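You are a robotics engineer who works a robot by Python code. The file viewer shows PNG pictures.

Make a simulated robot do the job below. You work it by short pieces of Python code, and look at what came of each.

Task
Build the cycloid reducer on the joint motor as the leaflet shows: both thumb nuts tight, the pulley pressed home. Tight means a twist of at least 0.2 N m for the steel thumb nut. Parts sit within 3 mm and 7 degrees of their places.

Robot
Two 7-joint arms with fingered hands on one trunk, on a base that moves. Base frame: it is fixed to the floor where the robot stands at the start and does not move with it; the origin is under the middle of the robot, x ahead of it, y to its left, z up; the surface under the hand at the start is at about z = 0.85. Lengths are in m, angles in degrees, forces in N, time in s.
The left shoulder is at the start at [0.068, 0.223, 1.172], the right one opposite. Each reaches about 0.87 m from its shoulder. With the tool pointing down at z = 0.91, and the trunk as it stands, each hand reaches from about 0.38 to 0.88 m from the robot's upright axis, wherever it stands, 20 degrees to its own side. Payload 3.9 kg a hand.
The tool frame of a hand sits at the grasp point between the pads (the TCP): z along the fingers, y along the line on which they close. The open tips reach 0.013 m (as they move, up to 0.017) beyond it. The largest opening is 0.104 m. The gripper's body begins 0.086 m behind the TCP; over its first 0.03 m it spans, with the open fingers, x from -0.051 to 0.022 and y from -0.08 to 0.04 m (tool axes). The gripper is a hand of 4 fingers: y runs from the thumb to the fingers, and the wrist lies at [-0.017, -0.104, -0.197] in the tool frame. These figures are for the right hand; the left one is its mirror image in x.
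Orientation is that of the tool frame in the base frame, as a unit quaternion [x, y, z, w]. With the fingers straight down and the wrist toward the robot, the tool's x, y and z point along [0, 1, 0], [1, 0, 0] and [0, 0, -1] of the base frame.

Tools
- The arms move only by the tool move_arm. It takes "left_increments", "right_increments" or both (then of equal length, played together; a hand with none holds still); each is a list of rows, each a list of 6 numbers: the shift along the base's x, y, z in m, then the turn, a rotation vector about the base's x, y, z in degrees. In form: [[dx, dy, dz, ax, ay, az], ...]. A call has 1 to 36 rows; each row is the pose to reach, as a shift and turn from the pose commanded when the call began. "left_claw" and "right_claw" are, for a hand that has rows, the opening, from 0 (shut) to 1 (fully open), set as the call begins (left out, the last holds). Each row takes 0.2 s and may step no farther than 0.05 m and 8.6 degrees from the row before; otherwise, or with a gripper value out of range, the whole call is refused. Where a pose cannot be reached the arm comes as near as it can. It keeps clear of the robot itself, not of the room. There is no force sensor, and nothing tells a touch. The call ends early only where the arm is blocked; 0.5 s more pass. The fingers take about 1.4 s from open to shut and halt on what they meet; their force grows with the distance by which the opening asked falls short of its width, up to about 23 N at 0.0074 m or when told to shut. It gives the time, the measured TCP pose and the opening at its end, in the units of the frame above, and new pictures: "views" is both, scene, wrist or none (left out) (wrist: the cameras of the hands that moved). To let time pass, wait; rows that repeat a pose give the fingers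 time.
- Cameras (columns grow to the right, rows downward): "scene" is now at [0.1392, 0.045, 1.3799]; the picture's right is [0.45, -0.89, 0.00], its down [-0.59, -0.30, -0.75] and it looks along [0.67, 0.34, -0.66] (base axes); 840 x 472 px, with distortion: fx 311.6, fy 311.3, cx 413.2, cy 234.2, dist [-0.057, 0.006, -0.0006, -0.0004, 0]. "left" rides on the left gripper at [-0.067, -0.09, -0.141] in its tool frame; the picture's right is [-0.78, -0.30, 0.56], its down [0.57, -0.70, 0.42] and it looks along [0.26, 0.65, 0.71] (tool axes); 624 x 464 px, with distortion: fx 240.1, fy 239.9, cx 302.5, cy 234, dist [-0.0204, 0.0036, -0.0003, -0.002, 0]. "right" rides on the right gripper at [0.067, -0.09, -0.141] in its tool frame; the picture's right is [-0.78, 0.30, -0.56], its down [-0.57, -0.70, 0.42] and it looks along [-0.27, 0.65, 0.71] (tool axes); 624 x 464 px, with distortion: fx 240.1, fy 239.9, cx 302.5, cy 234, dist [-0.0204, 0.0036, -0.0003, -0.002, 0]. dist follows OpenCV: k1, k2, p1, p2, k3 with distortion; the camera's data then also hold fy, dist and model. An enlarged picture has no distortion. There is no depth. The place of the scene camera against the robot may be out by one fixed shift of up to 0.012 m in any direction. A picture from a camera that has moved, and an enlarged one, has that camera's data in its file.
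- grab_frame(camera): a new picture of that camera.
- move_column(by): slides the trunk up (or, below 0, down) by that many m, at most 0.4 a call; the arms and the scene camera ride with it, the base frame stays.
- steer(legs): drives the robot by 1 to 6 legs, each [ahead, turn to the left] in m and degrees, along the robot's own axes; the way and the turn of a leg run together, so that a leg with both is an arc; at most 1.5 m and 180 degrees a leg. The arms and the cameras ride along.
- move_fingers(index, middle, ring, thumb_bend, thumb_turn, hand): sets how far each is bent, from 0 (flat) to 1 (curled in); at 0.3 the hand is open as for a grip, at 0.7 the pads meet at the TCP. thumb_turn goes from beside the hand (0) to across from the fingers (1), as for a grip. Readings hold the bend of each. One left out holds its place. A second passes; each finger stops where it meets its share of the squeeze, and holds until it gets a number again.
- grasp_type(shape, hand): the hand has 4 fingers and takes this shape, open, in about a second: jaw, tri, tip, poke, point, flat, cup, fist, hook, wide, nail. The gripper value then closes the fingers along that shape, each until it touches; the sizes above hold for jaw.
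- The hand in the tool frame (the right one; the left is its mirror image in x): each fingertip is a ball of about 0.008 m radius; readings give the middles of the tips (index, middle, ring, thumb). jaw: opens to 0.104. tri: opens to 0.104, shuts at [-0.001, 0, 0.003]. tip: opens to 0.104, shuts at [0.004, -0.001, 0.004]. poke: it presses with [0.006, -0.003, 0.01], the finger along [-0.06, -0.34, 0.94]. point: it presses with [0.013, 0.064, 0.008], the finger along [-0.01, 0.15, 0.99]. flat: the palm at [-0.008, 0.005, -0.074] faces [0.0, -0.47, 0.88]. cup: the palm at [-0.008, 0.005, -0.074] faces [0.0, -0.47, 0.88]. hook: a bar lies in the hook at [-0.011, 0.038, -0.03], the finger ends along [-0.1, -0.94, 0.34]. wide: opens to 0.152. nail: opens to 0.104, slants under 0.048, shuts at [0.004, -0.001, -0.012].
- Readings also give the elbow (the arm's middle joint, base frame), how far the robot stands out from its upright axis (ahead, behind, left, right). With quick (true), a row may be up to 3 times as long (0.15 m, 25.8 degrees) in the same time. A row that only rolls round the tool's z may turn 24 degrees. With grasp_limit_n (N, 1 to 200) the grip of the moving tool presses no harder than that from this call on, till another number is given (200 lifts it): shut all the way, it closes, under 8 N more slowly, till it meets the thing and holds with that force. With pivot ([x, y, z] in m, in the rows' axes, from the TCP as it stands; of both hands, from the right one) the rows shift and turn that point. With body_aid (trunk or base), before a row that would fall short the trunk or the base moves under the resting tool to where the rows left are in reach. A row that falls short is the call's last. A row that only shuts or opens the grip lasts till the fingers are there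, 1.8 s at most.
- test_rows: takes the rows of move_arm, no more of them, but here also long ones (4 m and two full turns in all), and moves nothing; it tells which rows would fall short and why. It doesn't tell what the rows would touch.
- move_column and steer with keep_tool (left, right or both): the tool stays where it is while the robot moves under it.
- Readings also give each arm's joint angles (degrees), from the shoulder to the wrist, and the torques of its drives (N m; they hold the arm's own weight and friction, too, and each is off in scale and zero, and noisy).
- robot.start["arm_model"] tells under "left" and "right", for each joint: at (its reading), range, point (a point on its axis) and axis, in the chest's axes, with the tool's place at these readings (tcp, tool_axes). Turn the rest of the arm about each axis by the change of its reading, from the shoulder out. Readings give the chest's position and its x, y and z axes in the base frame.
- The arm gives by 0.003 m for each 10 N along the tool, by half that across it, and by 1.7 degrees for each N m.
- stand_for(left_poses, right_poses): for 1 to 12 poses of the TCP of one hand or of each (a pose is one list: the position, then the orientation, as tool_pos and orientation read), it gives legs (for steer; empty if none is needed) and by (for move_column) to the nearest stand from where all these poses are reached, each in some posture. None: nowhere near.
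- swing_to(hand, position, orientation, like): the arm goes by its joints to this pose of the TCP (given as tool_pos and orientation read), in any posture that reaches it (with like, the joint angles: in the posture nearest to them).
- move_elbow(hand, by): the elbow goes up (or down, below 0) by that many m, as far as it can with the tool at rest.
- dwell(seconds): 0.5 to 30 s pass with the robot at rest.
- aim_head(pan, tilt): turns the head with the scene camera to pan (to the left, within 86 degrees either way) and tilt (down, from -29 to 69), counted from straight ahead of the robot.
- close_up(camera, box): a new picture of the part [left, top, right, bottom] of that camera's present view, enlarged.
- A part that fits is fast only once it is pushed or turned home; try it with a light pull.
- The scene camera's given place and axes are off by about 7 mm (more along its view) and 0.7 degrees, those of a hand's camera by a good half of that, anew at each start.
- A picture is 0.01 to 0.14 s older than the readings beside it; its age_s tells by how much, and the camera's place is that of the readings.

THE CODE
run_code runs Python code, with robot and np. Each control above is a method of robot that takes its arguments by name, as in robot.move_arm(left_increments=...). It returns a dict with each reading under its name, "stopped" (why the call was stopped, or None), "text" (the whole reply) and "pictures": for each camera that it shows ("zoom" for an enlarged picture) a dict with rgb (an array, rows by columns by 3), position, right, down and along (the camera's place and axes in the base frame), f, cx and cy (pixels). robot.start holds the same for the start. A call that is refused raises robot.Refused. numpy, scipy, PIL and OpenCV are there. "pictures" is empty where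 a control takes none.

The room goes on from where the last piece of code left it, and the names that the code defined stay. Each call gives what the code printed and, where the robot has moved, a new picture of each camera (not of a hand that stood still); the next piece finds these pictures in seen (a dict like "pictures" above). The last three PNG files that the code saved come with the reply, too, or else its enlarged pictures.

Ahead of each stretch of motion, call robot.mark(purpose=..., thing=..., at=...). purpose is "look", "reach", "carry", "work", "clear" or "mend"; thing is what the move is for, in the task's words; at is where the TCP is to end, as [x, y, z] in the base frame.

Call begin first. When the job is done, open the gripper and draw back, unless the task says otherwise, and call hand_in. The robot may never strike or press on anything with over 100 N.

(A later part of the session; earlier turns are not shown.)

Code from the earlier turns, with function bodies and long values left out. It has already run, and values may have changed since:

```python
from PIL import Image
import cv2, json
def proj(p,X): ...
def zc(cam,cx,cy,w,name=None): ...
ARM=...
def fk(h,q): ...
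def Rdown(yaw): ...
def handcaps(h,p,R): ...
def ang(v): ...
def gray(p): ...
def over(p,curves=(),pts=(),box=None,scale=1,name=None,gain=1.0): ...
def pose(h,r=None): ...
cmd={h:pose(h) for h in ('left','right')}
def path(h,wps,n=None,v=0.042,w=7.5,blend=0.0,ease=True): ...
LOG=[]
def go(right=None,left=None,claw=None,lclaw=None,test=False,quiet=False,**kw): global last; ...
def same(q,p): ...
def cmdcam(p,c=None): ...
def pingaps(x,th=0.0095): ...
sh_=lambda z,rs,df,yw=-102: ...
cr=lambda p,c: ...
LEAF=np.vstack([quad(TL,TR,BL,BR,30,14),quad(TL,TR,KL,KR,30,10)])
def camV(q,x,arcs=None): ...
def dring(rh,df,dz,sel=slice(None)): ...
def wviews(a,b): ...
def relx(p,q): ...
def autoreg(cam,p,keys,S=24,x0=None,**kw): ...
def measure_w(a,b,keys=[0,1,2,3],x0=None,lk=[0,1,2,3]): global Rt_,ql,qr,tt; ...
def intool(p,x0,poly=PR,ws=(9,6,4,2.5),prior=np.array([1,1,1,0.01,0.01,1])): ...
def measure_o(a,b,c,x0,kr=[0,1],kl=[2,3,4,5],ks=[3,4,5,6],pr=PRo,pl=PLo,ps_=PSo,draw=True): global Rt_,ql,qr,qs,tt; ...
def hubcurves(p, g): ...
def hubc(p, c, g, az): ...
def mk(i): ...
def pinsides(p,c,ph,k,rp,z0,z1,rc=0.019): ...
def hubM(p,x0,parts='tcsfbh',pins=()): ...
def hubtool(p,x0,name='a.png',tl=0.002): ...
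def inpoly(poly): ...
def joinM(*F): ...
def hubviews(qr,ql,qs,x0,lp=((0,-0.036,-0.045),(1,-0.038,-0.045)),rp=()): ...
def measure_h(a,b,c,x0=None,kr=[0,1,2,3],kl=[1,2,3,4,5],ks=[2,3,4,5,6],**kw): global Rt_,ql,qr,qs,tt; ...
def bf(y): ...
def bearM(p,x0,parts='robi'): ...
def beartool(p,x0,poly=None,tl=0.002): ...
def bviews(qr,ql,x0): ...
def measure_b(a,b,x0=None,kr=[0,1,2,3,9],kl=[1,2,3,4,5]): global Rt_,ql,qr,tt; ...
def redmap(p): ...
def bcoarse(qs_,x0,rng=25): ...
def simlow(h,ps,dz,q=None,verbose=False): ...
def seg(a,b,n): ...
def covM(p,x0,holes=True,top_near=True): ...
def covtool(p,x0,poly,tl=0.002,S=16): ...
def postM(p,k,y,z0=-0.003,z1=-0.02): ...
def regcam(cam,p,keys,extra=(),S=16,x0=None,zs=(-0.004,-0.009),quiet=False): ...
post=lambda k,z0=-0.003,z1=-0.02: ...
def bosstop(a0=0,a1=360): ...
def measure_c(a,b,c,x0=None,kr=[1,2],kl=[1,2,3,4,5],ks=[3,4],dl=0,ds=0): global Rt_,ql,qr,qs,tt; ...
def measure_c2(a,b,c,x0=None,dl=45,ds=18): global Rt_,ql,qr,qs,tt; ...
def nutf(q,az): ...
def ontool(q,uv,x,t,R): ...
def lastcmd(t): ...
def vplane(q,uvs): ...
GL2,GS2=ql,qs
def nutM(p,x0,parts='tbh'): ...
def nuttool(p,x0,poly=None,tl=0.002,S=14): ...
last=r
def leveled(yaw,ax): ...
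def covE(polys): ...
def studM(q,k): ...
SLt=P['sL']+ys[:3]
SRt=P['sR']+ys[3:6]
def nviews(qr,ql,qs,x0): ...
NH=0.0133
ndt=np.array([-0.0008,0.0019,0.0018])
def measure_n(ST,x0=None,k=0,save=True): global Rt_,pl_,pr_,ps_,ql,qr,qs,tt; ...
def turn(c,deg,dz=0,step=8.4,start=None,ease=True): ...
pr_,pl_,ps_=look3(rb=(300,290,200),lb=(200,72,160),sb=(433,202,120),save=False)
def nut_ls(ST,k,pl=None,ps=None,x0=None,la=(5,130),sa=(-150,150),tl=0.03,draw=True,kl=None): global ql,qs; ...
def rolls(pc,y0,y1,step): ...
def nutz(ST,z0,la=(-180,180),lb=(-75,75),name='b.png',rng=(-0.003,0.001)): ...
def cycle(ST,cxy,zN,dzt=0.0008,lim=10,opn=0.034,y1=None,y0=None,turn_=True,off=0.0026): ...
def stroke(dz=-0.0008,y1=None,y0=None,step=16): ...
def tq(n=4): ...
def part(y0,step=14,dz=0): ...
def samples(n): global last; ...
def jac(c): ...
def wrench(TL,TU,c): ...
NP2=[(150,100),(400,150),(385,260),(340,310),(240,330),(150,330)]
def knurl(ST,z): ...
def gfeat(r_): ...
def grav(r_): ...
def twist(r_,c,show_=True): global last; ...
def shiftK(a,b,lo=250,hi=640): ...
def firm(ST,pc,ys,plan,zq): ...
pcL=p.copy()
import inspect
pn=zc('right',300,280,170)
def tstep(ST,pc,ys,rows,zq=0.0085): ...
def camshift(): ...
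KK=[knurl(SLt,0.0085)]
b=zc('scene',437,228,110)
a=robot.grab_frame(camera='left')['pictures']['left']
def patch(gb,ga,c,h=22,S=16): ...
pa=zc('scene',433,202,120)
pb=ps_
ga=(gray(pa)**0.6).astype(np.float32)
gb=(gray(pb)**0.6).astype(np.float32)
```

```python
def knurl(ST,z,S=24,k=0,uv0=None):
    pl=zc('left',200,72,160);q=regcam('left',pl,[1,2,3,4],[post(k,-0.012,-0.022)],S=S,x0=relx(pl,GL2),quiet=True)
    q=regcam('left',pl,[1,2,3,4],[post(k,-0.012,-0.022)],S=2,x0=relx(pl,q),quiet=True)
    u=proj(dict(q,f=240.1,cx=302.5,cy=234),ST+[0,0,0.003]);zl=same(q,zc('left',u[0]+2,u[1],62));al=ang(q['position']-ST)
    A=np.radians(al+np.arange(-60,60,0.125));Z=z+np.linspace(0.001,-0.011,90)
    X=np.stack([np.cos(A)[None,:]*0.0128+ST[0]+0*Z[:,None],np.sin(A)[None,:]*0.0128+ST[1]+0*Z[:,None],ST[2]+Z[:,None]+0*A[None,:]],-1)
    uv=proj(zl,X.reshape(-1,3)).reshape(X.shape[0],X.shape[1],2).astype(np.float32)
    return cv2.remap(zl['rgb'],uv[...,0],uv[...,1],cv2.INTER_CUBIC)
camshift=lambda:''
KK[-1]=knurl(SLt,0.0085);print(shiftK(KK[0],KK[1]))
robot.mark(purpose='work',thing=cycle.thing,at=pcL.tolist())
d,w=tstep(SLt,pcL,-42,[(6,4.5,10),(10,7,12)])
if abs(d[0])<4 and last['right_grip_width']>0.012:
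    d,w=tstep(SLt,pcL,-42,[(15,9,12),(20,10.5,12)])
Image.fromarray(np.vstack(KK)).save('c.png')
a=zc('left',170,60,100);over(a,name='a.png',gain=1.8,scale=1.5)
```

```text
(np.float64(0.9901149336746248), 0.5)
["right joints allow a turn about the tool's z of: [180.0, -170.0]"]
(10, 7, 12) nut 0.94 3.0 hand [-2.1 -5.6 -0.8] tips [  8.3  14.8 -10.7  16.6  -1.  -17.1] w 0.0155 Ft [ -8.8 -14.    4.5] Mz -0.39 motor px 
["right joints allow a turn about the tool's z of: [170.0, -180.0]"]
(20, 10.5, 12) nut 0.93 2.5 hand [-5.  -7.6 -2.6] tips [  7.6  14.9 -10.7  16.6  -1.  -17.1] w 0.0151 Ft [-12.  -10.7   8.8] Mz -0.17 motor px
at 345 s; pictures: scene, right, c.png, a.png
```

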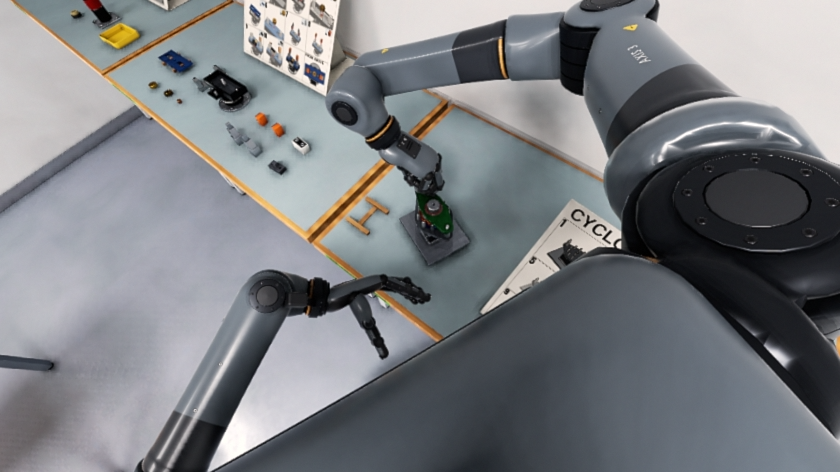

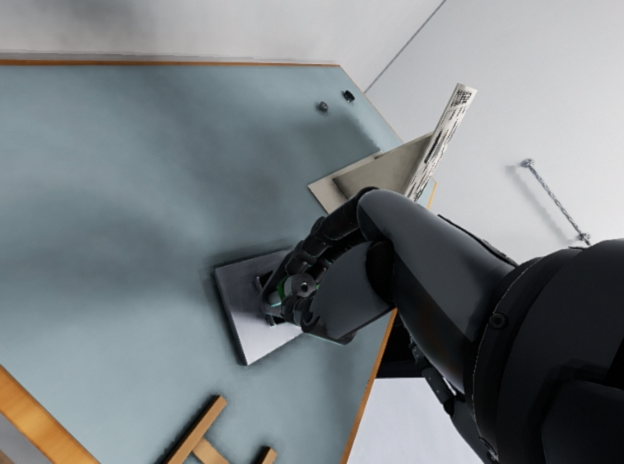

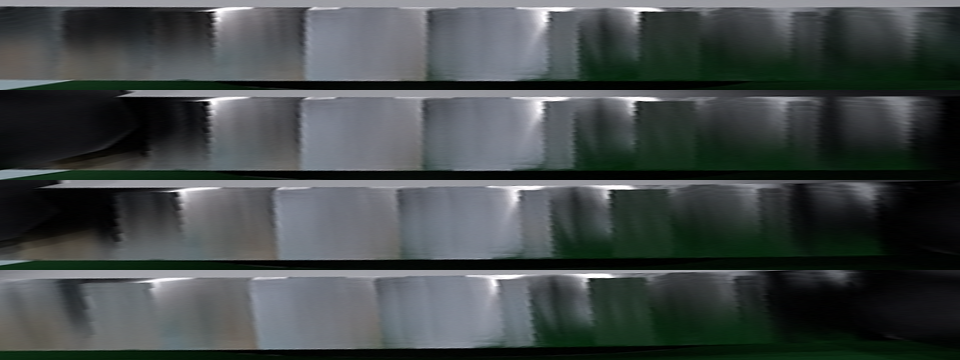

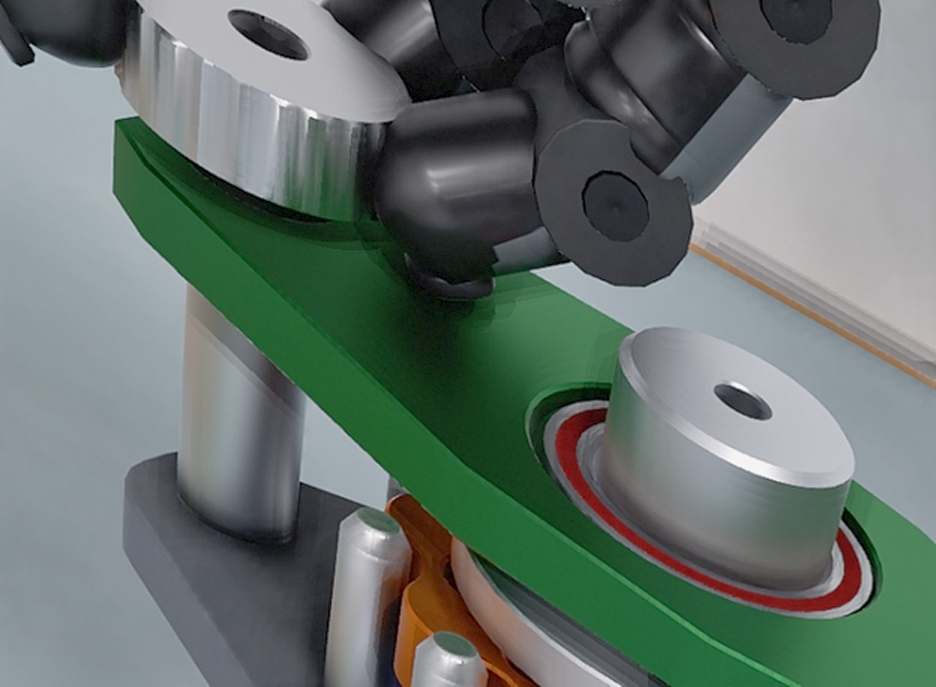

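```python
pa=zc('scene',433,202,120);ga=(gray(pa)**0.6).astype(np.float32)
for nm,c in dict(wood=(100,325),plate=(200,352),boss=(450,255),pin=(335,335),pin2=(372,385),studR=(548,405)).items():print(nm,patch(gb,ga,c,h=20,S=50))
b=zc('scene',437,228,120);over(b,name='b.png',gain=1.3,scale=1.2)
a=zc('left',180,110,240);over(a,name='a.png',gain=1.3,scale=1.5)
```

```text
wood (np.float64(-6.7), np.float64(-3.1), 0.99)
plate (np.float64(-8.3), np.float64(-1.7), 0.98)
boss (np.float64(-30.0), np.float64(1.8), 0.97)
pin (np.float64(-23.7), np.float64(3.4), 0.92)
pin2 (np.float64(-23.4), np.float64(3.6), 0.95)
studR (np.float64(-27.2), np.float64(3.4), 0.98)
at 345 s; pictures: b.png, a.png
```

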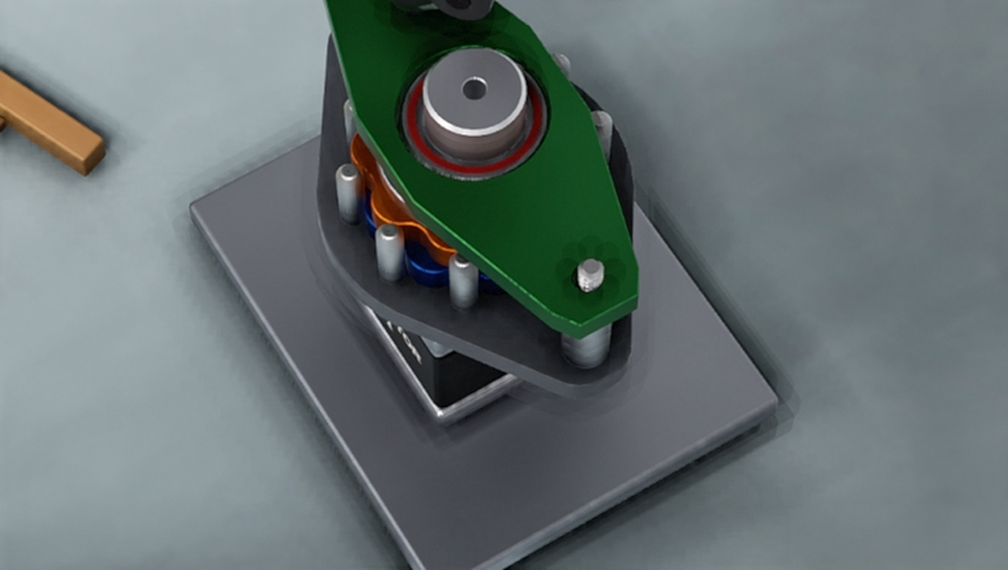

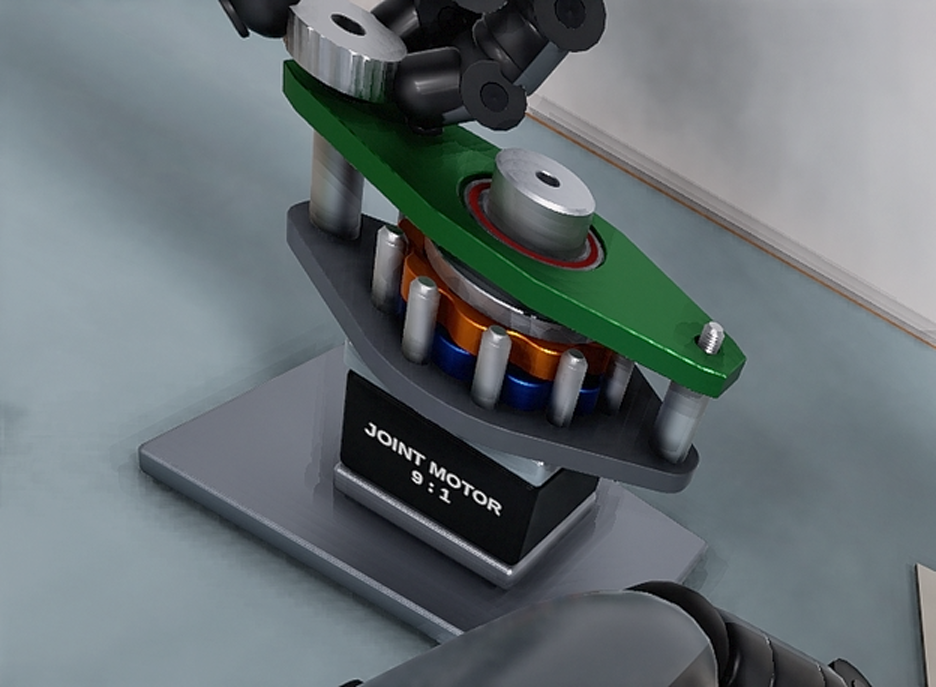

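```python
robot.mark(purpose='mend',thing='joint motor stand',at=pcL.tolist())
d,w=tstep(SLt,pcL,-42,[(21,9.5,10.5),(22,8.5,9),(23,7.5,7.5),(24,6.5,6),(25,6,5)])
def mshift():
    pa=zc('scene',433,202,120);ga=(gray(pa)**0.6).astype(np.float32);o=np.array(patch(gb,ga,(100,325),h=20,S=30)[:2],float)
    return {nm:(np.array(patch(gb,ga,c,h=20,S=40)[:2],float)-o).round(1).tolist() for nm,c in dict(plate=(200,352),pin2=(372,385),studR=(548,405)).items()}
print(mshift())
Image.fromarray(np.vstack(KK)).save('c.png');print(shiftK(KK[0],KK[-1]))
a=zc('left',170,60,100);over(a,name='a.png',gain=1.8,scale=1.5)
```

```text
["right joints allow a turn about the tool's z of: [170.0, -180.0]"]
(25, 6, 5) nut 0.38 13.9 hand [-2.1 -3.9 -1.2] tips [  7.9  12.5 -10.8  13.6  -0.9 -12.1] w 0.0106 Ft [-9.2 -4.9  2.9] Mz -0.15 motor px 
{'plate': [-3.0, 3.6], 'pin2': [-0.2, 1.6], 'studR': [1.7, 0.4]}
(np.float64(0.9453153904328158), 0.875)
at 347 s; pictures: scene, right, c.png, a.png
```

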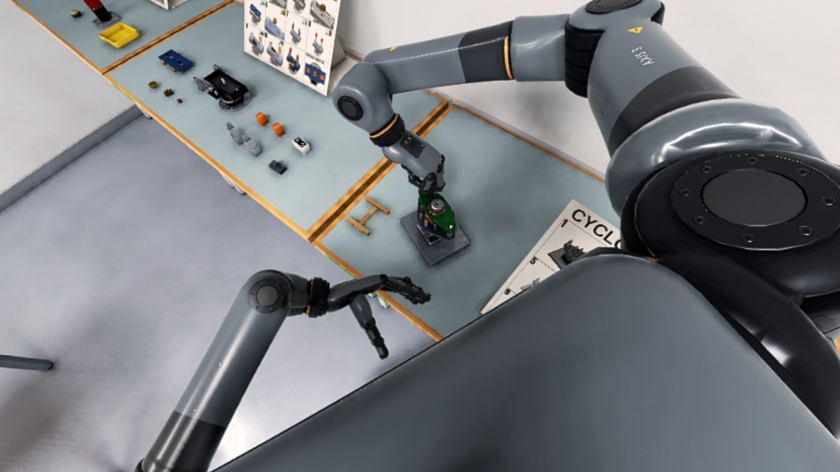

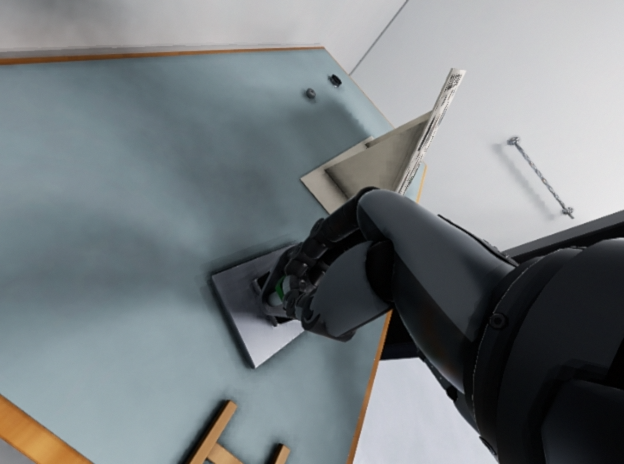

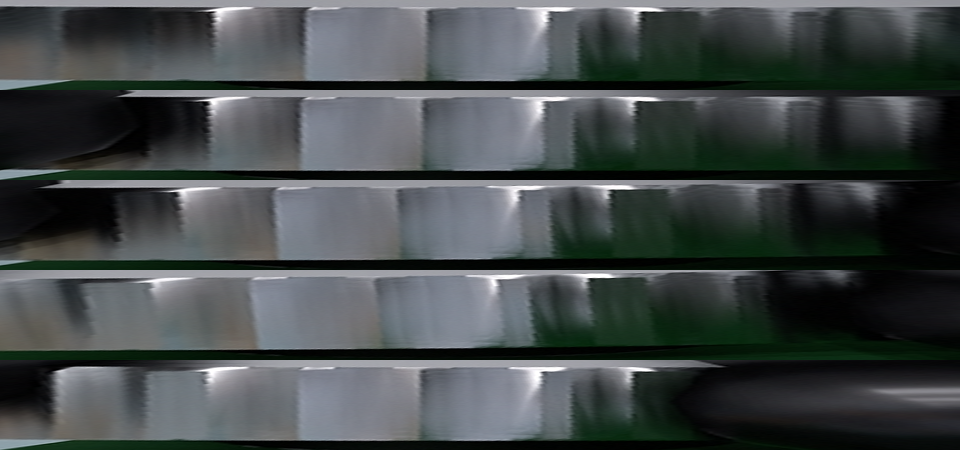

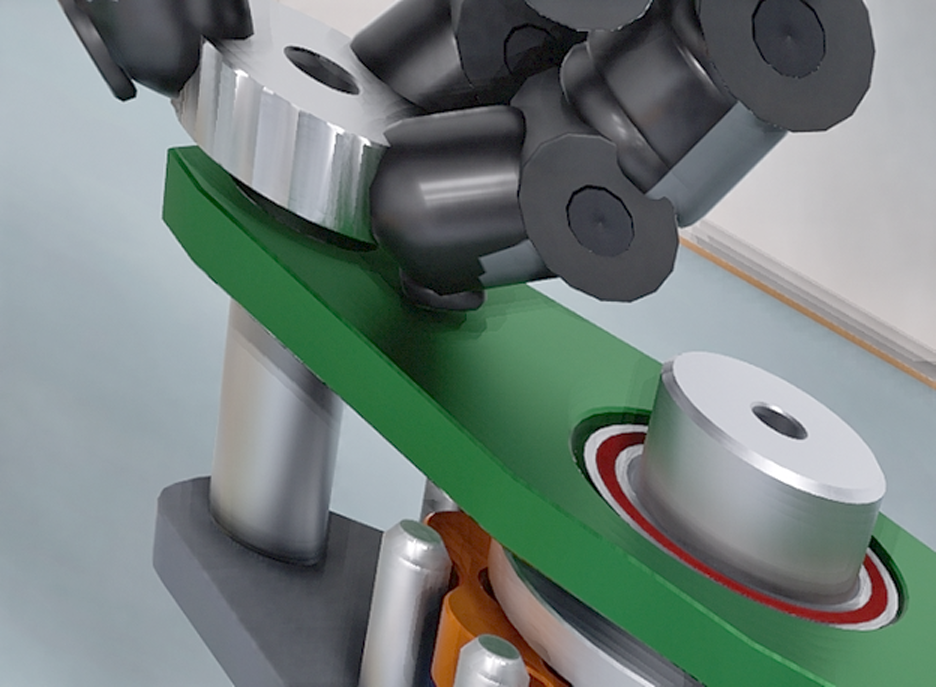

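```python
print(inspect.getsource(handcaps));print(LEAF.shape, LEAF.min(0),LEAF.max(0))
p0,R0=cmd['right']
for yp in (-92,-110,-125):
  for dz in (0,0.07):
    wps=[(pcL+[0,0,0.05],Rdown(-67)),((0.62,0.45,1.03),Rdown(-60)),((0.72,0.30,1.04),Rdown(-80)),((0.74,0.09,1.0),Rdown(yp)),((0.7707,0.070,0.90),Rdown(yp)),((0.7707,0.070,0.865),Rdown(yp))]
    ps=path('right',wps,v=0.036,blend=1.2)
    print(yp,dz,len(ps),simlow('right',ps,dz))
cR=SRt+[0.0025,-0.0002,0.013]
for dz in (0,0.07,-0.05):
    ps=path('right',[(cR+[0,0,0.03],Rdown(-12))]);q,_,_=simlow('right',ps,dz)
    print('stud R dz',dz,simlow('right',rolls(cR,-12,-207,15),dz,q=q),simlow('right',rolls(cR,-12,88,15),dz,q=q))
```

```text
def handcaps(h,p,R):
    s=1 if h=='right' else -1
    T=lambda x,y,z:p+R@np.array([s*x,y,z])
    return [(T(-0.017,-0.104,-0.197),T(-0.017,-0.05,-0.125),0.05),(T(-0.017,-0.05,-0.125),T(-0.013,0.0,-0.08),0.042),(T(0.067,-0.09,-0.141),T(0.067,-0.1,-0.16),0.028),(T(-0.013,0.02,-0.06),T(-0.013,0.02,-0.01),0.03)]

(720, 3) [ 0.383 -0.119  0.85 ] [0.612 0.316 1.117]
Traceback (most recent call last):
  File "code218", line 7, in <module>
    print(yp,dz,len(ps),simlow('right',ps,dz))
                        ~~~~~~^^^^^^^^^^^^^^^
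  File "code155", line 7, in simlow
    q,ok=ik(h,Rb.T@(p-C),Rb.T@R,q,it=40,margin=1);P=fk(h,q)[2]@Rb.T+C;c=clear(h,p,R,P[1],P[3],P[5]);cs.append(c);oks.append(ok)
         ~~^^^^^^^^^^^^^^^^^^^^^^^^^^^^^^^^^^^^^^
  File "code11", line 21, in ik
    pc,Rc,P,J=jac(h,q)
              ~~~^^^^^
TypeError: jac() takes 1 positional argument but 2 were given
at 347 s; pictures: none, as the robot has not moved
```

```python
_jw=jac
def jac(*a):
    if len(a)==1:return _jw(a[0])
    p,R,P,W=fk(*a); return p,R,P,np.vstack([np.cross(W,p-P).T,W.T])
for yp in (-92,-110,-125):
  for dz in (0,0.07):
    wps=[(pcL+[0,0,0.05],Rdown(-67)),((0.62,0.45,1.03),Rdown(-60)),((0.72,0.30,1.04),Rdown(-80)),((0.74,0.09,1.0),Rdown(yp)),((0.7707,0.070,0.90),Rdown(yp)),((0.7707,0.070,0.865),Rdown(yp))]
    ps=path('right',wps,v=0.036,blend=1.2)
    print(yp,dz,len(ps),simlow('right',ps,dz))
cR=SRt+[0.0025,-0.0002,0.013]
for dz in (0,0.07,-0.05):
    ps=path('right',[(cR+[0,0,0.03],Rdown(-12))]);q,_,_=simlow('right',ps,dz)
    print('stud R dz',dz,simlow('right',rolls(cR,-12,-207,15),dz,q=q),simlow('right',rolls(cR,-12,88,15),dz,q=q))
print(ARM['right']['rng'])
```

```text
-92 0 26 (array([  34.,  101., -121.,   76.,  -66.,   43.,  -40.]), np.float64(0.069), True)
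-92 0.07 26 (array([  21.,   88., -111.,   63.,  -61.,   41.,  -41.]), np.float64(0.069), True)
-110 0 26 (array([  33.,   98., -123.,   69.,  -47.,   50.,  -40.]), np.float64(0.049), True)
-110 0.07 26 (array([  18.,   85., -112.,   55.,  -43.,   50.,  -42.]), np.float64(0.049), True)
-125 0 26 (array([  30.,   95., -125.,   64.,  -33.,   56.,  -39.]), np.float64(0.039), True)
-125 0.07 26 (array([  16.,   81., -113.,   48.,  -29.,   58.,  -40.]), np.float64(0.039), True)
stud R dz 0 (array([ 27., 103., -73., 121., -43.,  28.,  87.]), np.float64(0.028), True) (array([  81.,  104., -119.,  143., -161.,   37.,  -97.]), np.float64(0.057), False)
stud R dz 0.07 (array([ 17.,  91., -68., 111., -49.,  26.,  86.]), np.float64(0.028), True) (array([  25.,   93.,  -69.,  134., -163.,   38., -100.]), np.float64(0.057), False)
stud R dz -0.05 (array([ 35., 111., -76., 126., -40.,  31.,  88.]), np.float64(0.028), True) (array([  84.,  117., -116.,  143., -142.,   34., -118.]), np.float64(0.047), False)
[[ -66.  170.]
 [ -23.  147.]
 [-147.  147.]
 [   2.  144.]
 [-164.  164.]
 [-115.  115.]
 [-172.  172.]]
at 347 s; pictures: none, as the robot has not moved
```

```python
p,R=cmd['right']
robot.mark(purpose='clear',thing='first thumb nut',at=(pcL+[0,0,0.03]).tolist())
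r=go([(p*0.7+pcL*0.3,R),(p*0.35+pcL*0.65,R),(pcL,R),(pcL+[0,0,0.002],R),(pcL+[0,0,0.012],R),(pcL+[0,0,0.03],R)],claw=0.040/0.104,quiet=True)
N2=np.array([0.7707,0.070,0.8623])
hov=N2+[0,0,0.035]
wps=[(pcL+[0.01,-0.005,0.055],Rdown(-67)),((0.62,0.45,1.03),Rdown(-65)),((0.72,0.30,1.04),Rdown(-80)),((0.755,0.09,0.99),Rdown(-92)),(hov,Rdown(-92))]
ps=path('right',wps,v=0.04,blend=1.2);print(len(ps),simlow('right',ps,0))
t=go(ps,test=True)
zq=nutz(SLt,0.0095)
```

```text
["right joints allow a turn about the tool's z of: [170.0, -160.0]"]
22 (array([  38.,  107., -122.,   80.,  -69.,   46.,  -40.]), np.float64(0.069), True)
every row is in reach
right fingertips at the last pose, as now bent (base frame): [[0.777, 0.043, 0.891], [0.757, 0.044, 0.891], [0.739, 0.08, 0.949], [0.77, 0.101, 0.892]]
fit [(74, 0.68)] sd [0.03 0.06 0.03 1.47 1.27 1.43]
nut top over stud 8.47  gap 0.43
at 348 s; pictures: scene, right, b.png
```

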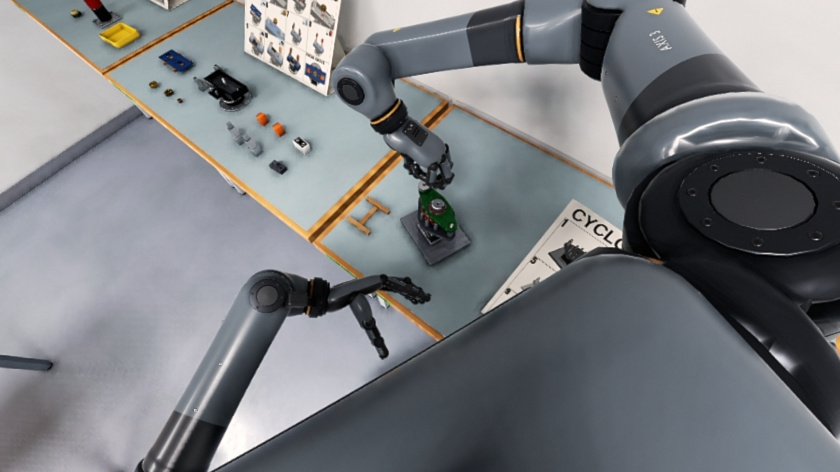

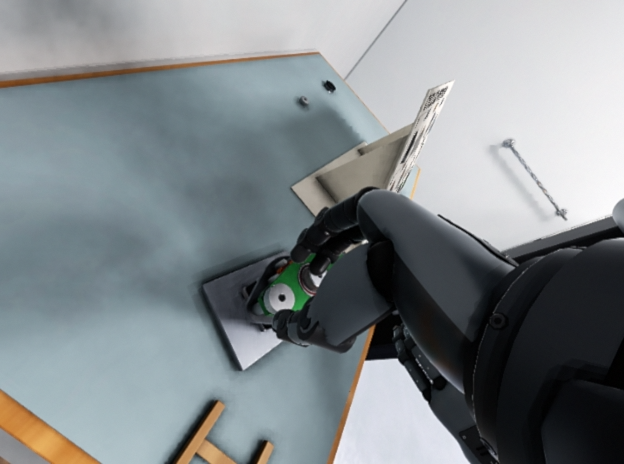

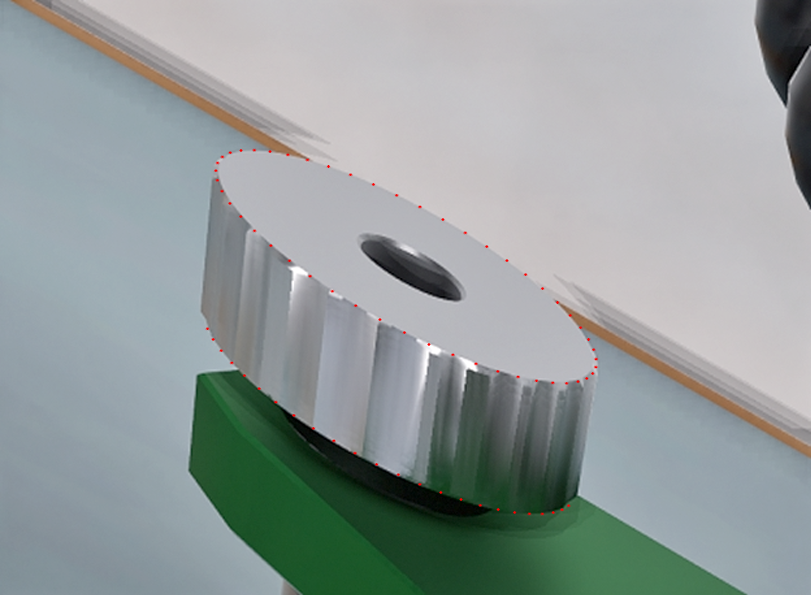

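```python
K1=knurl(SLt,0.0085)
robot.mark(purpose='reach',thing='second thumb nut',at=(N2+[0,0,0.003]).tolist())
r=go(ps,claw=0.045/0.104,grasp_limit_n=7)
pf=robot.grab_frame(camera='right')['pictures']['right'];u=proj(cmdcam(pf),N2)[0];print(u)
pn=zc('right',u[0],u[1],150);over(pn,name='a.png',gain=1.4,scale=1.5)
```

```text
["right joints allow a turn about the tool's z of: [260.0, -70.0]"]
right t=353.1 [0.7673 0.0714 0.8957] yaw -91.9 err mm [-3.4  1.4 -1.6] deg [ 0.1 -0.   0.1] w 0.0445 elbow [0.6205, 0.1465, 1.4044] H 1.3469
  q [34.6, 106.7, -118.1, 80.5, -69.8, 46.2, -38.8] tq [0.47, 14.96, -0.23, -4.36, -0.14, 0.55, 0.13]
  tips [[0.0099, 0.0301, 0.004], [-0.0108, 0.0302, 0.0044], [-0.0298, -0.0075, -0.0548], [-0.0004, -0.0315, 0.0029]] [0.53, 0.53, 0.95, 0.54, 1.0]
278.4944147541038
Traceback (most recent call last):
  File "code222", line 5, in <module>
    pn=zc('right',u[0],u[1],150);over(pn,name='a.png',gain=1.4,scale=1.5)
                  ~^^^
IndexError: invalid index to scalar variable.
at 353 s; pictures: scene, right, 711_zoom.png, 712_zoom.png
```

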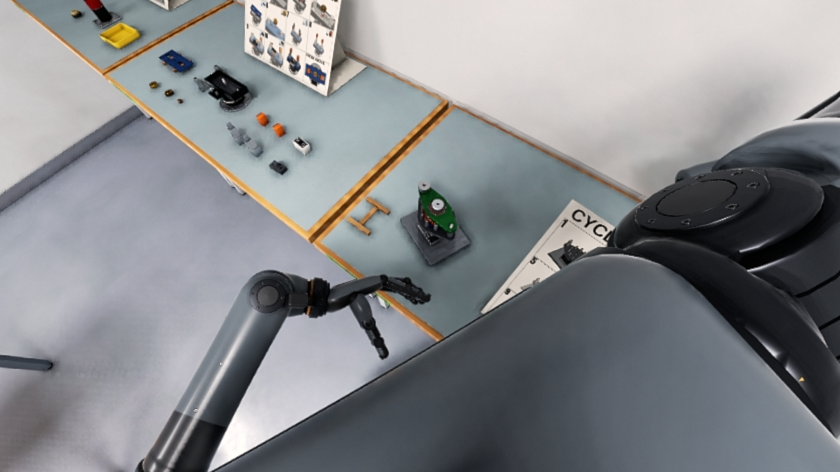

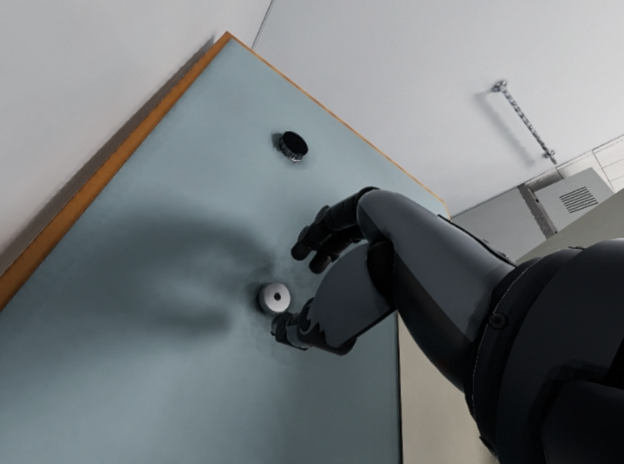

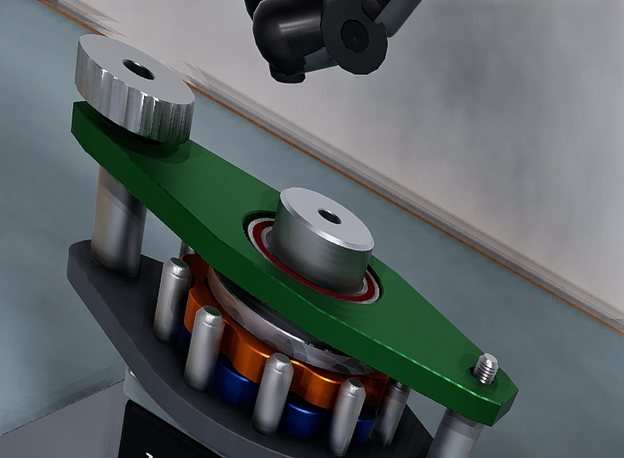

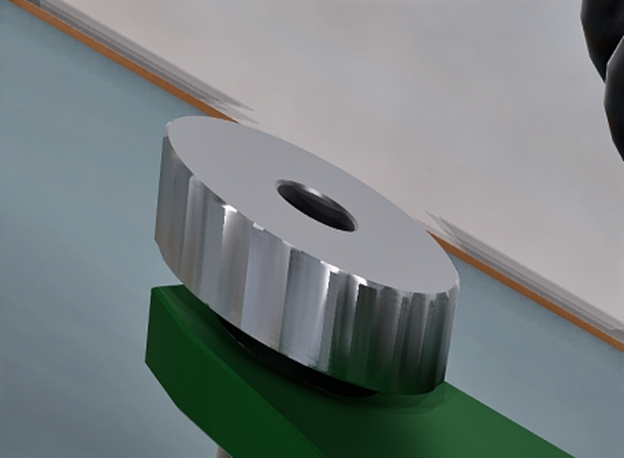

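```python
pn=zc('right',285,295,130)
xn=nuttool(pn,np.r_[N2,0,0,0],None,S=30);print(xn[:3])
pu60=zc('right',292,146,64);c60=cmd['right'];over(pu60,name='b.png',gain=2.2,scale=1.5)
```

```text
fit [(94, 0.39)] sd [0.2  0.21 0.47 2.93 2.79 1.43]
in tool [ 1.91 -0.48 33.5 ] tilt [ 0.03 -0.  ]
[0.7726 0.0704 0.8638]
at 353 s; pictures: a.png, b.png
```

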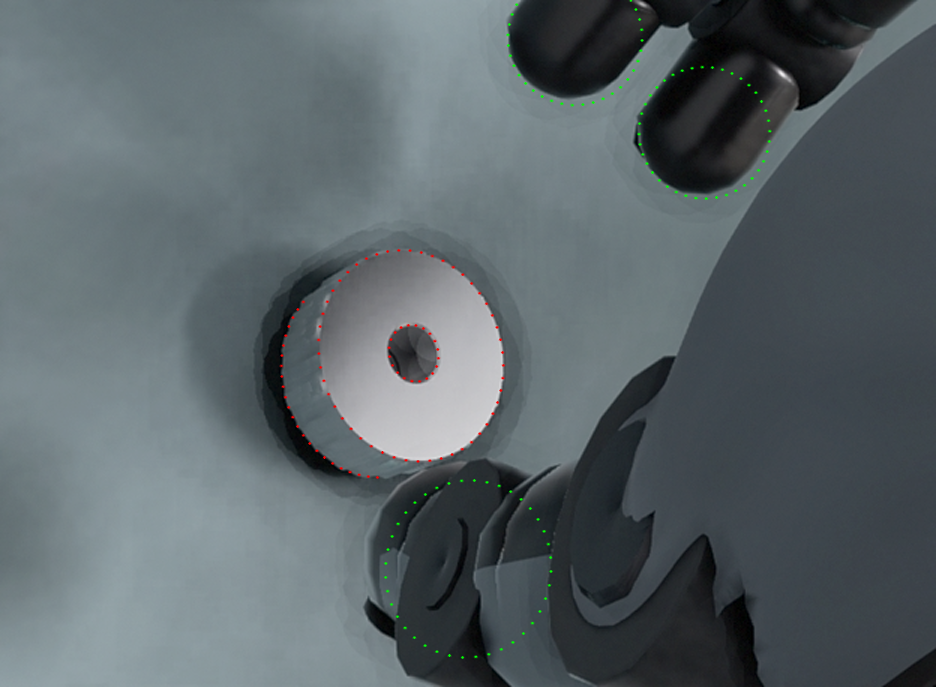

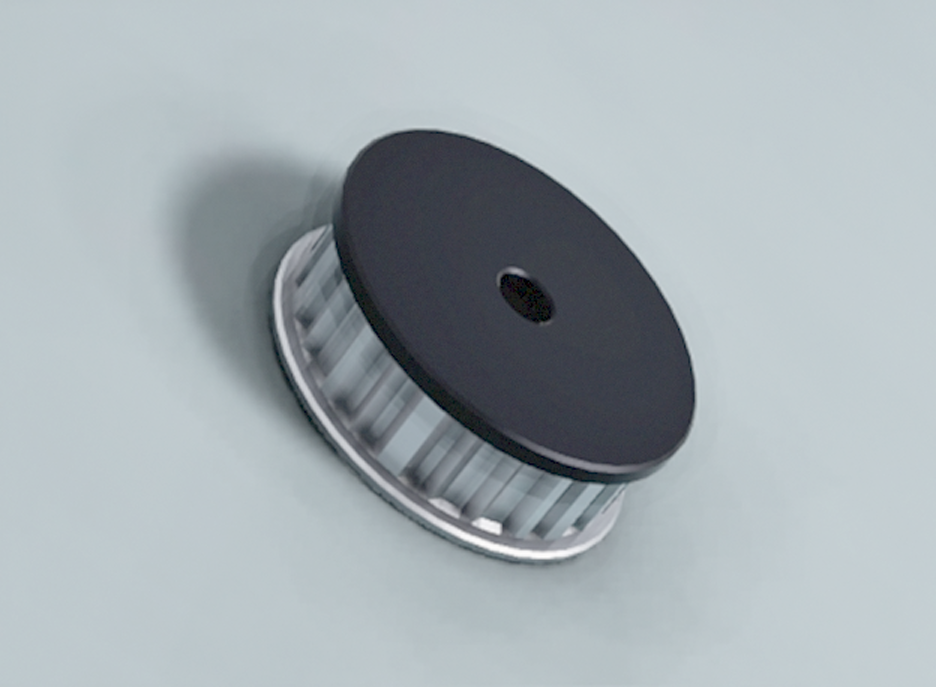

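```python
p,R=cmd['right'];g=xn[:3]-R@np.array([-0.0007,0.001,0.0012])
robot.mark(purpose='reach',thing='second thumb nut',at=g.tolist())
r=go(path('right',[(np.r_[g[:2],g[2]+0.018],R),(g,R)],v=0.012,blend=0.5))
pn=zc('right',300,280,170);xn=nuttool(pn,np.r_[g+R@np.array([-0.0007,0.001,0.0012]),0,0,0],NP2)
```

```text
["right joints allow a turn about the tool's z of: [260.0, -70.0]"]
right t=354.6 [0.7711 0.0716 0.8618] yaw -91.9 err mm [-2.3  0.2 -3.2] deg [ 0.1 -0.   0.1] w 0.0444 elbow [0.6249, 0.155, 1.3781] H 1.3469
  q [31.5, 99.8, -118.4, 74.8, -65.5, 43.6, -39.7] tq [1.28, 14.91, -0.31, -3.94, -0.17, 0.51, 0.13]
  tips [[0.0099, 0.0301, 0.004], [-0.0108, 0.0302, 0.0044], [-0.0298, -0.0075, -0.0548], [-0.0004, -0.0315, 0.0029]] [0.53, 0.53, 0.95, 0.54, 1.0]
fit [(89, 0.33)] sd [0.22 0.25 0.45 4.06 2.77 1.43]
in tool [-1.22  0.19  0.39] tilt [ 0.06 -0.01]
at 355 s; pictures: scene, right, a.png
```

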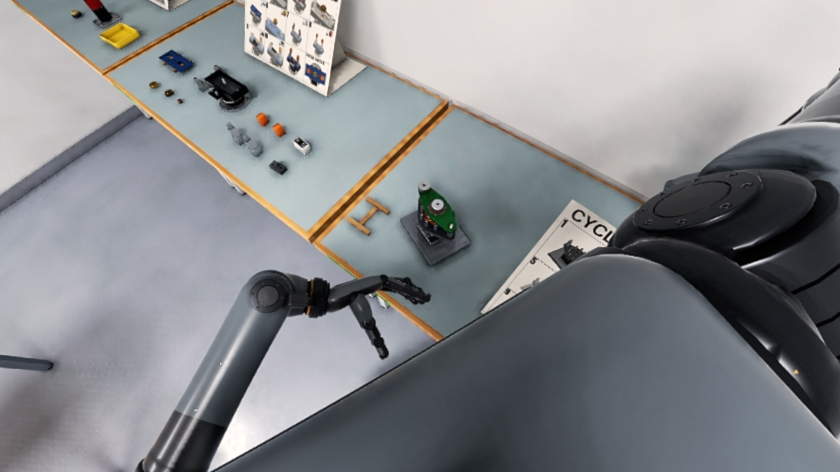

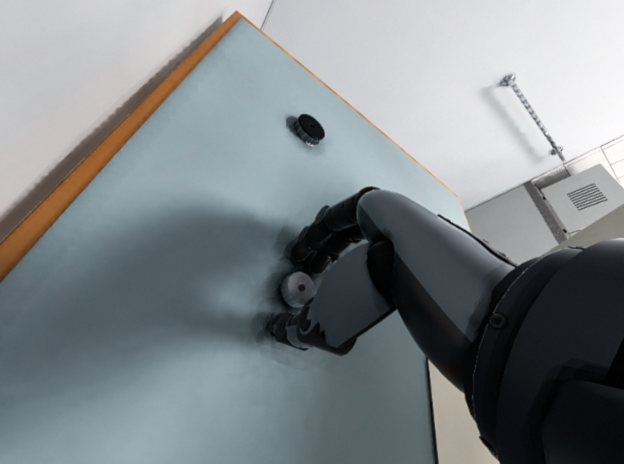

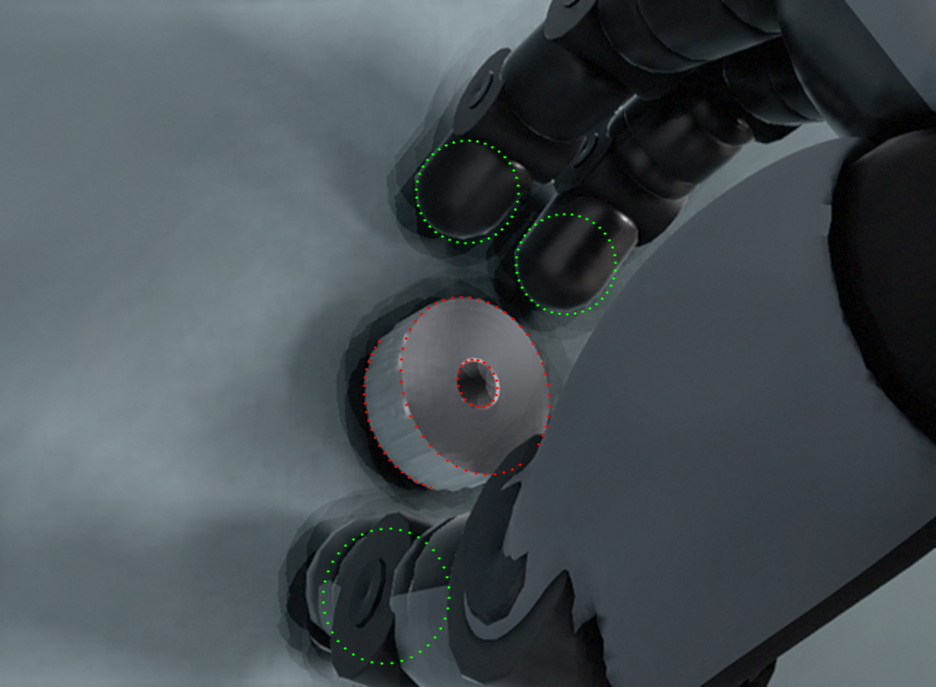

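```python
pu61=zc('right',308,130,64);c61=cmd['right']
p,R=cmd['right'];g=p+R@np.array([-0.0004,-0.0007,-0.0006])
robot.mark(purpose='reach',thing='second thumb nut',at=g.tolist())
r=go([(g,R)]*10,claw=0.0,grasp_limit_n=7)
robot.mark(purpose='carry',thing='second thumb nut',at=(SRt+[0,0,0.02]).tolist())
r=go([(g+[0,0,0.002],R),(g+[0,0,0.008],R),(g+[0,0,0.016],R)])
pn=zc('right',300,280,170);over(pn,name='b.png',gain=1.5,scale=1.5)
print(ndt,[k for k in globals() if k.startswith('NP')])
xn=nuttool(pn,np.r_[cmd['right'][0]+R@ndt,0,0,0],NP2,tl=0.06)
```

```text
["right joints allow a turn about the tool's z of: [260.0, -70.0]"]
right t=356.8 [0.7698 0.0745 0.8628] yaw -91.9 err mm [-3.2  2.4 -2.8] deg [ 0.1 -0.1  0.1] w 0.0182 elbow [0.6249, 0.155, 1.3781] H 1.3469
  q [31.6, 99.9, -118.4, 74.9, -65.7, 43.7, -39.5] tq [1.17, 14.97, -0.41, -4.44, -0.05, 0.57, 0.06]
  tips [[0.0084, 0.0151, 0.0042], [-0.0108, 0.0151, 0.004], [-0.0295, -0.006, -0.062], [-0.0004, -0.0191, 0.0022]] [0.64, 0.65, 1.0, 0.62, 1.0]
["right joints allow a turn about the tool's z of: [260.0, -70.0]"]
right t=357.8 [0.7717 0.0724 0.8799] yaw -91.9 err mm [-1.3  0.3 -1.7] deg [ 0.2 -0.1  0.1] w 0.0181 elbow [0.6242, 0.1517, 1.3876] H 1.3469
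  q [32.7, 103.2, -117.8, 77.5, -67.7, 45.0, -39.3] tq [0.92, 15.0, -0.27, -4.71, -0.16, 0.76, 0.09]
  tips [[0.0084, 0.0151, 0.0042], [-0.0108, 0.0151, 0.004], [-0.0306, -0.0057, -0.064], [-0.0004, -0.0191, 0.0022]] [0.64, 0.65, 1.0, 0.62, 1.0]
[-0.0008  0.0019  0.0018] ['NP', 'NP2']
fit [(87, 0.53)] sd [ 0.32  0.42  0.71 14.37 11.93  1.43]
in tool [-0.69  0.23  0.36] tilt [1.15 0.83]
at 358 s; pictures: scene, right, b.png, a.png
```

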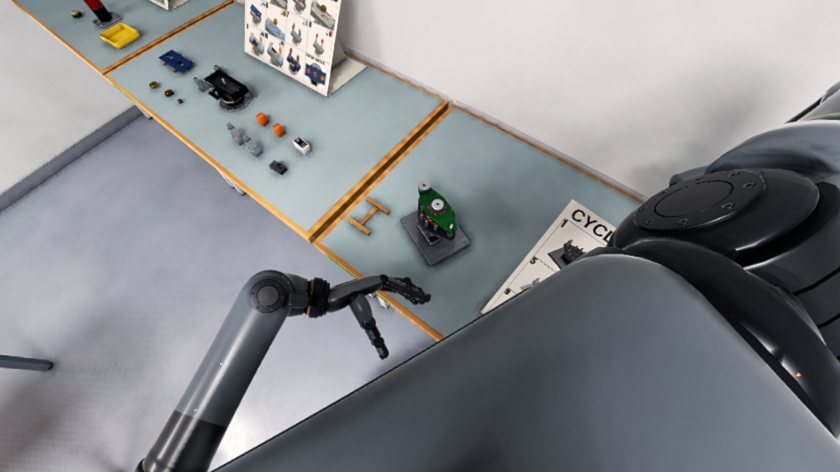

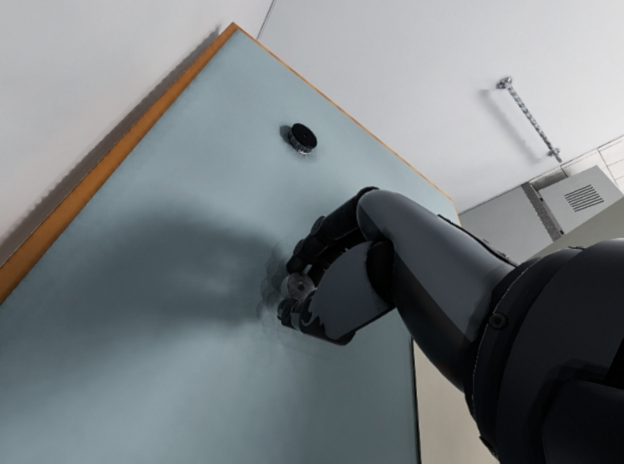

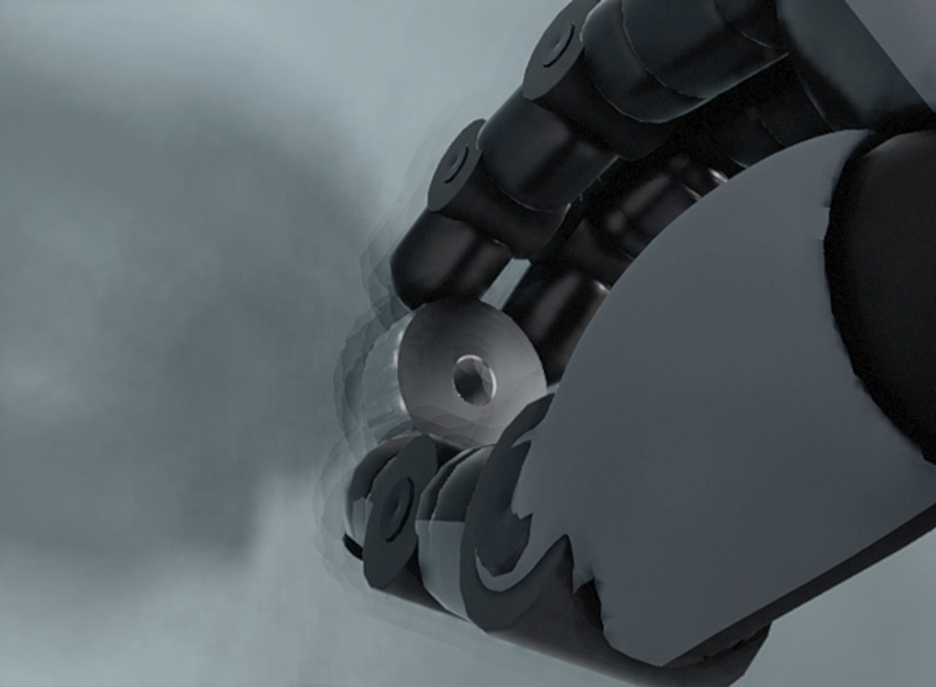

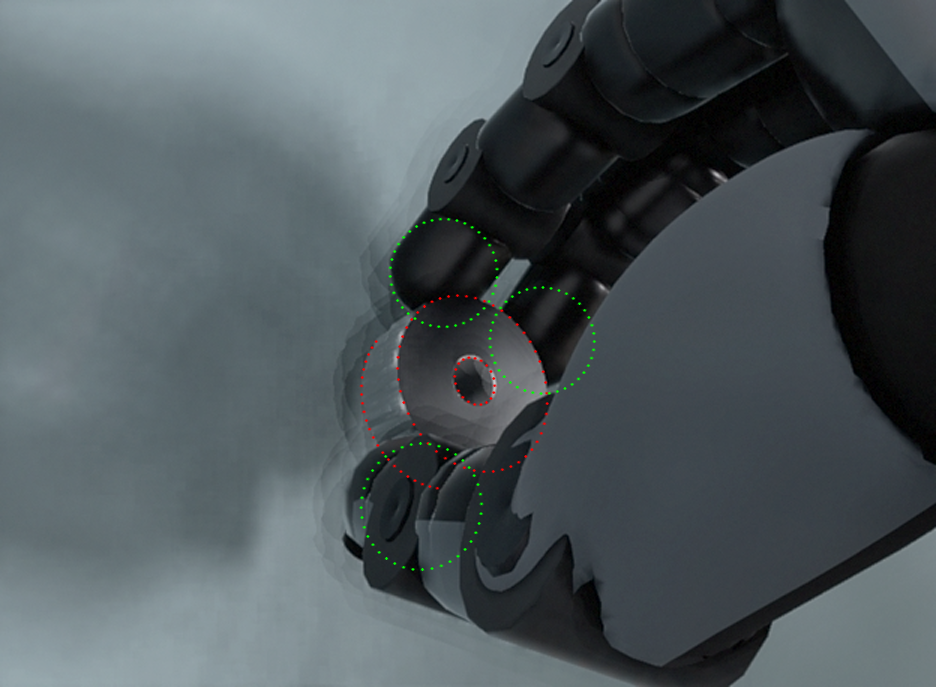

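```python
ndt2=np.array([-0.0007,0.0003,0.0005])
cR=SRt+[0.0025-0.001,-0.0002+0.0003,0]
hovR=cR+[0,0,NH+0.0026+0.012]
wps=[((0.755,0.09,0.99),Rdown(-92)),((0.72,0.30,1.04),Rdown(-80)),((0.60,0.44,1.04),Rdown(-50)),(hovR+[0.01,0.005,0.03],Rdown(-14)),(hovR,Rdown(-12))]
ps=path('right',wps,v=0.036,blend=1.2);q,c,ok=simlow('right',ps,0);print(len(ps),q,c,ok)
t=go(ps,test=True)
pc=cR+[0,0,0.014]
simlow('right',rolls(pc,-12,-230,20),0,q=q,verbose=True);simlow('right',rolls(pc,-12,90,14),0,q=q,verbose=True)
print(pose('left'))
```

```text
24 [  61.   71.  -85.  126. -120.  104.  -19.] 0.067 True
every row is in reach
right fingertips at the last pose, as now bent (base frame): [[0.444, 0.457, 0.989], [0.44, 0.438, 0.989], [0.417, 0.424, 1.057], [0.409, 0.456, 0.99]]
[0.429 0.45  0.982] -22 True [  59   69  -84  121 -117  105  -12] c 0.096 [0.6  0.33 1.32]
[0.429 0.45  0.982] -42 True [  56   67  -80  114 -107  106    1] c 0.094 [0.6  0.33 1.31]
[0.429 0.45  0.982] -62 True [ 53  68 -76 108 -98 105  13] c 0.095 [0.6  0.32 1.3 ]
[0.429 0.45  0.982] -81 True [ 49  69 -72 104 -90 102  25] c 0.099 [0.61 0.31 1.3 ]
[0.429 0.45  0.982] -101 True [ 45  72 -69 101 -82  96  37] c 0.105 [0.61 0.29 1.3 ]
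[0.429 0.45  0.982] -121 True [ 41  75 -66 101 -74  89  48] c 0.104 [0.62 0.27 1.3 ]
[0.429 0.45  0.982] -141 True [ 35  80 -63 102 -67  79  58] c 0.101 [0.63 0.24 1.31]
[0.429 0.45  0.982] -161 True [ 29  86 -61 106 -61  67  68] c 0.077 [0.63 0.21 1.33]
[0.429 0.45  0.982] 180 True [ 23  93 -59 111 -54  52  78] c 0.044 [0.63 0.18 1.35]
[0.429 0.45  0.982] 160 True [ 16  99 -59 117 -49  35  87] c 0.029 [0.63 0.16 1.37]
[0.429 0.45  0.982] 140 True [ 12 104 -60 124 -45  18  98] c 0.048 [0.62 0.15 1.4 ]
[0.429 0.45  0.982] 130 True [ 12 106 -62 127 -48  10 108] c 0.045 [0.62 0.15 1.41]
[0.429 0.45  0.982] -6 True [  61   71  -87  127 -125  102  -22] c 0.100 [0.61 0.32 1.33]
[0.429 0.45  0.982] 7 True [  62   74  -90  132 -132   98  -31] c 0.101 [0.61 0.31 1.34]
[0.429 0.45  0.982] 20 True [  64   77  -93  136 -139   93  -40] c 0.101 [0.62 0.3  1.36]
[0.429 0.45  0.982] 33 True [  65   82  -96  140 -146   86  -49] c 0.100 [0.62 0.28 1.37]
[0.429 0.45  0.982] 45 False [  66   87  -99  143 -152   77  -59] c 0.090 [0.63 0.26 1.38]
[0.429 0.45  0.982] 58 False [  68   93 -103  143 -157   67  -69] c 0.081 [0.63 0.23 1.4 ]
[0.429 0.45  0.982] 71 False [  69   99 -106  143 -161   54  -81] c 0.072 [0.63 0.21 1.41]
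[0.429 0.45  0.982] 84 False [  71  103 -108  143 -160   41  -94] c 0.062 [0.62 0.19 1.42]
[0.429 0.45  0.982] 90 True [  71  105 -109  142 -159   34 -102] c 0.057 [0.62 0.18 1.42]
(array([0.2335, 0.3671, 0.9634]), array([[-0.2527,  0.9533,  0.1651],
       [ 0.3358,  0.2465, -0.9091],
       [-0.9074, -0.1743, -0.3824]]))
at 358 s; pictures: scene
```

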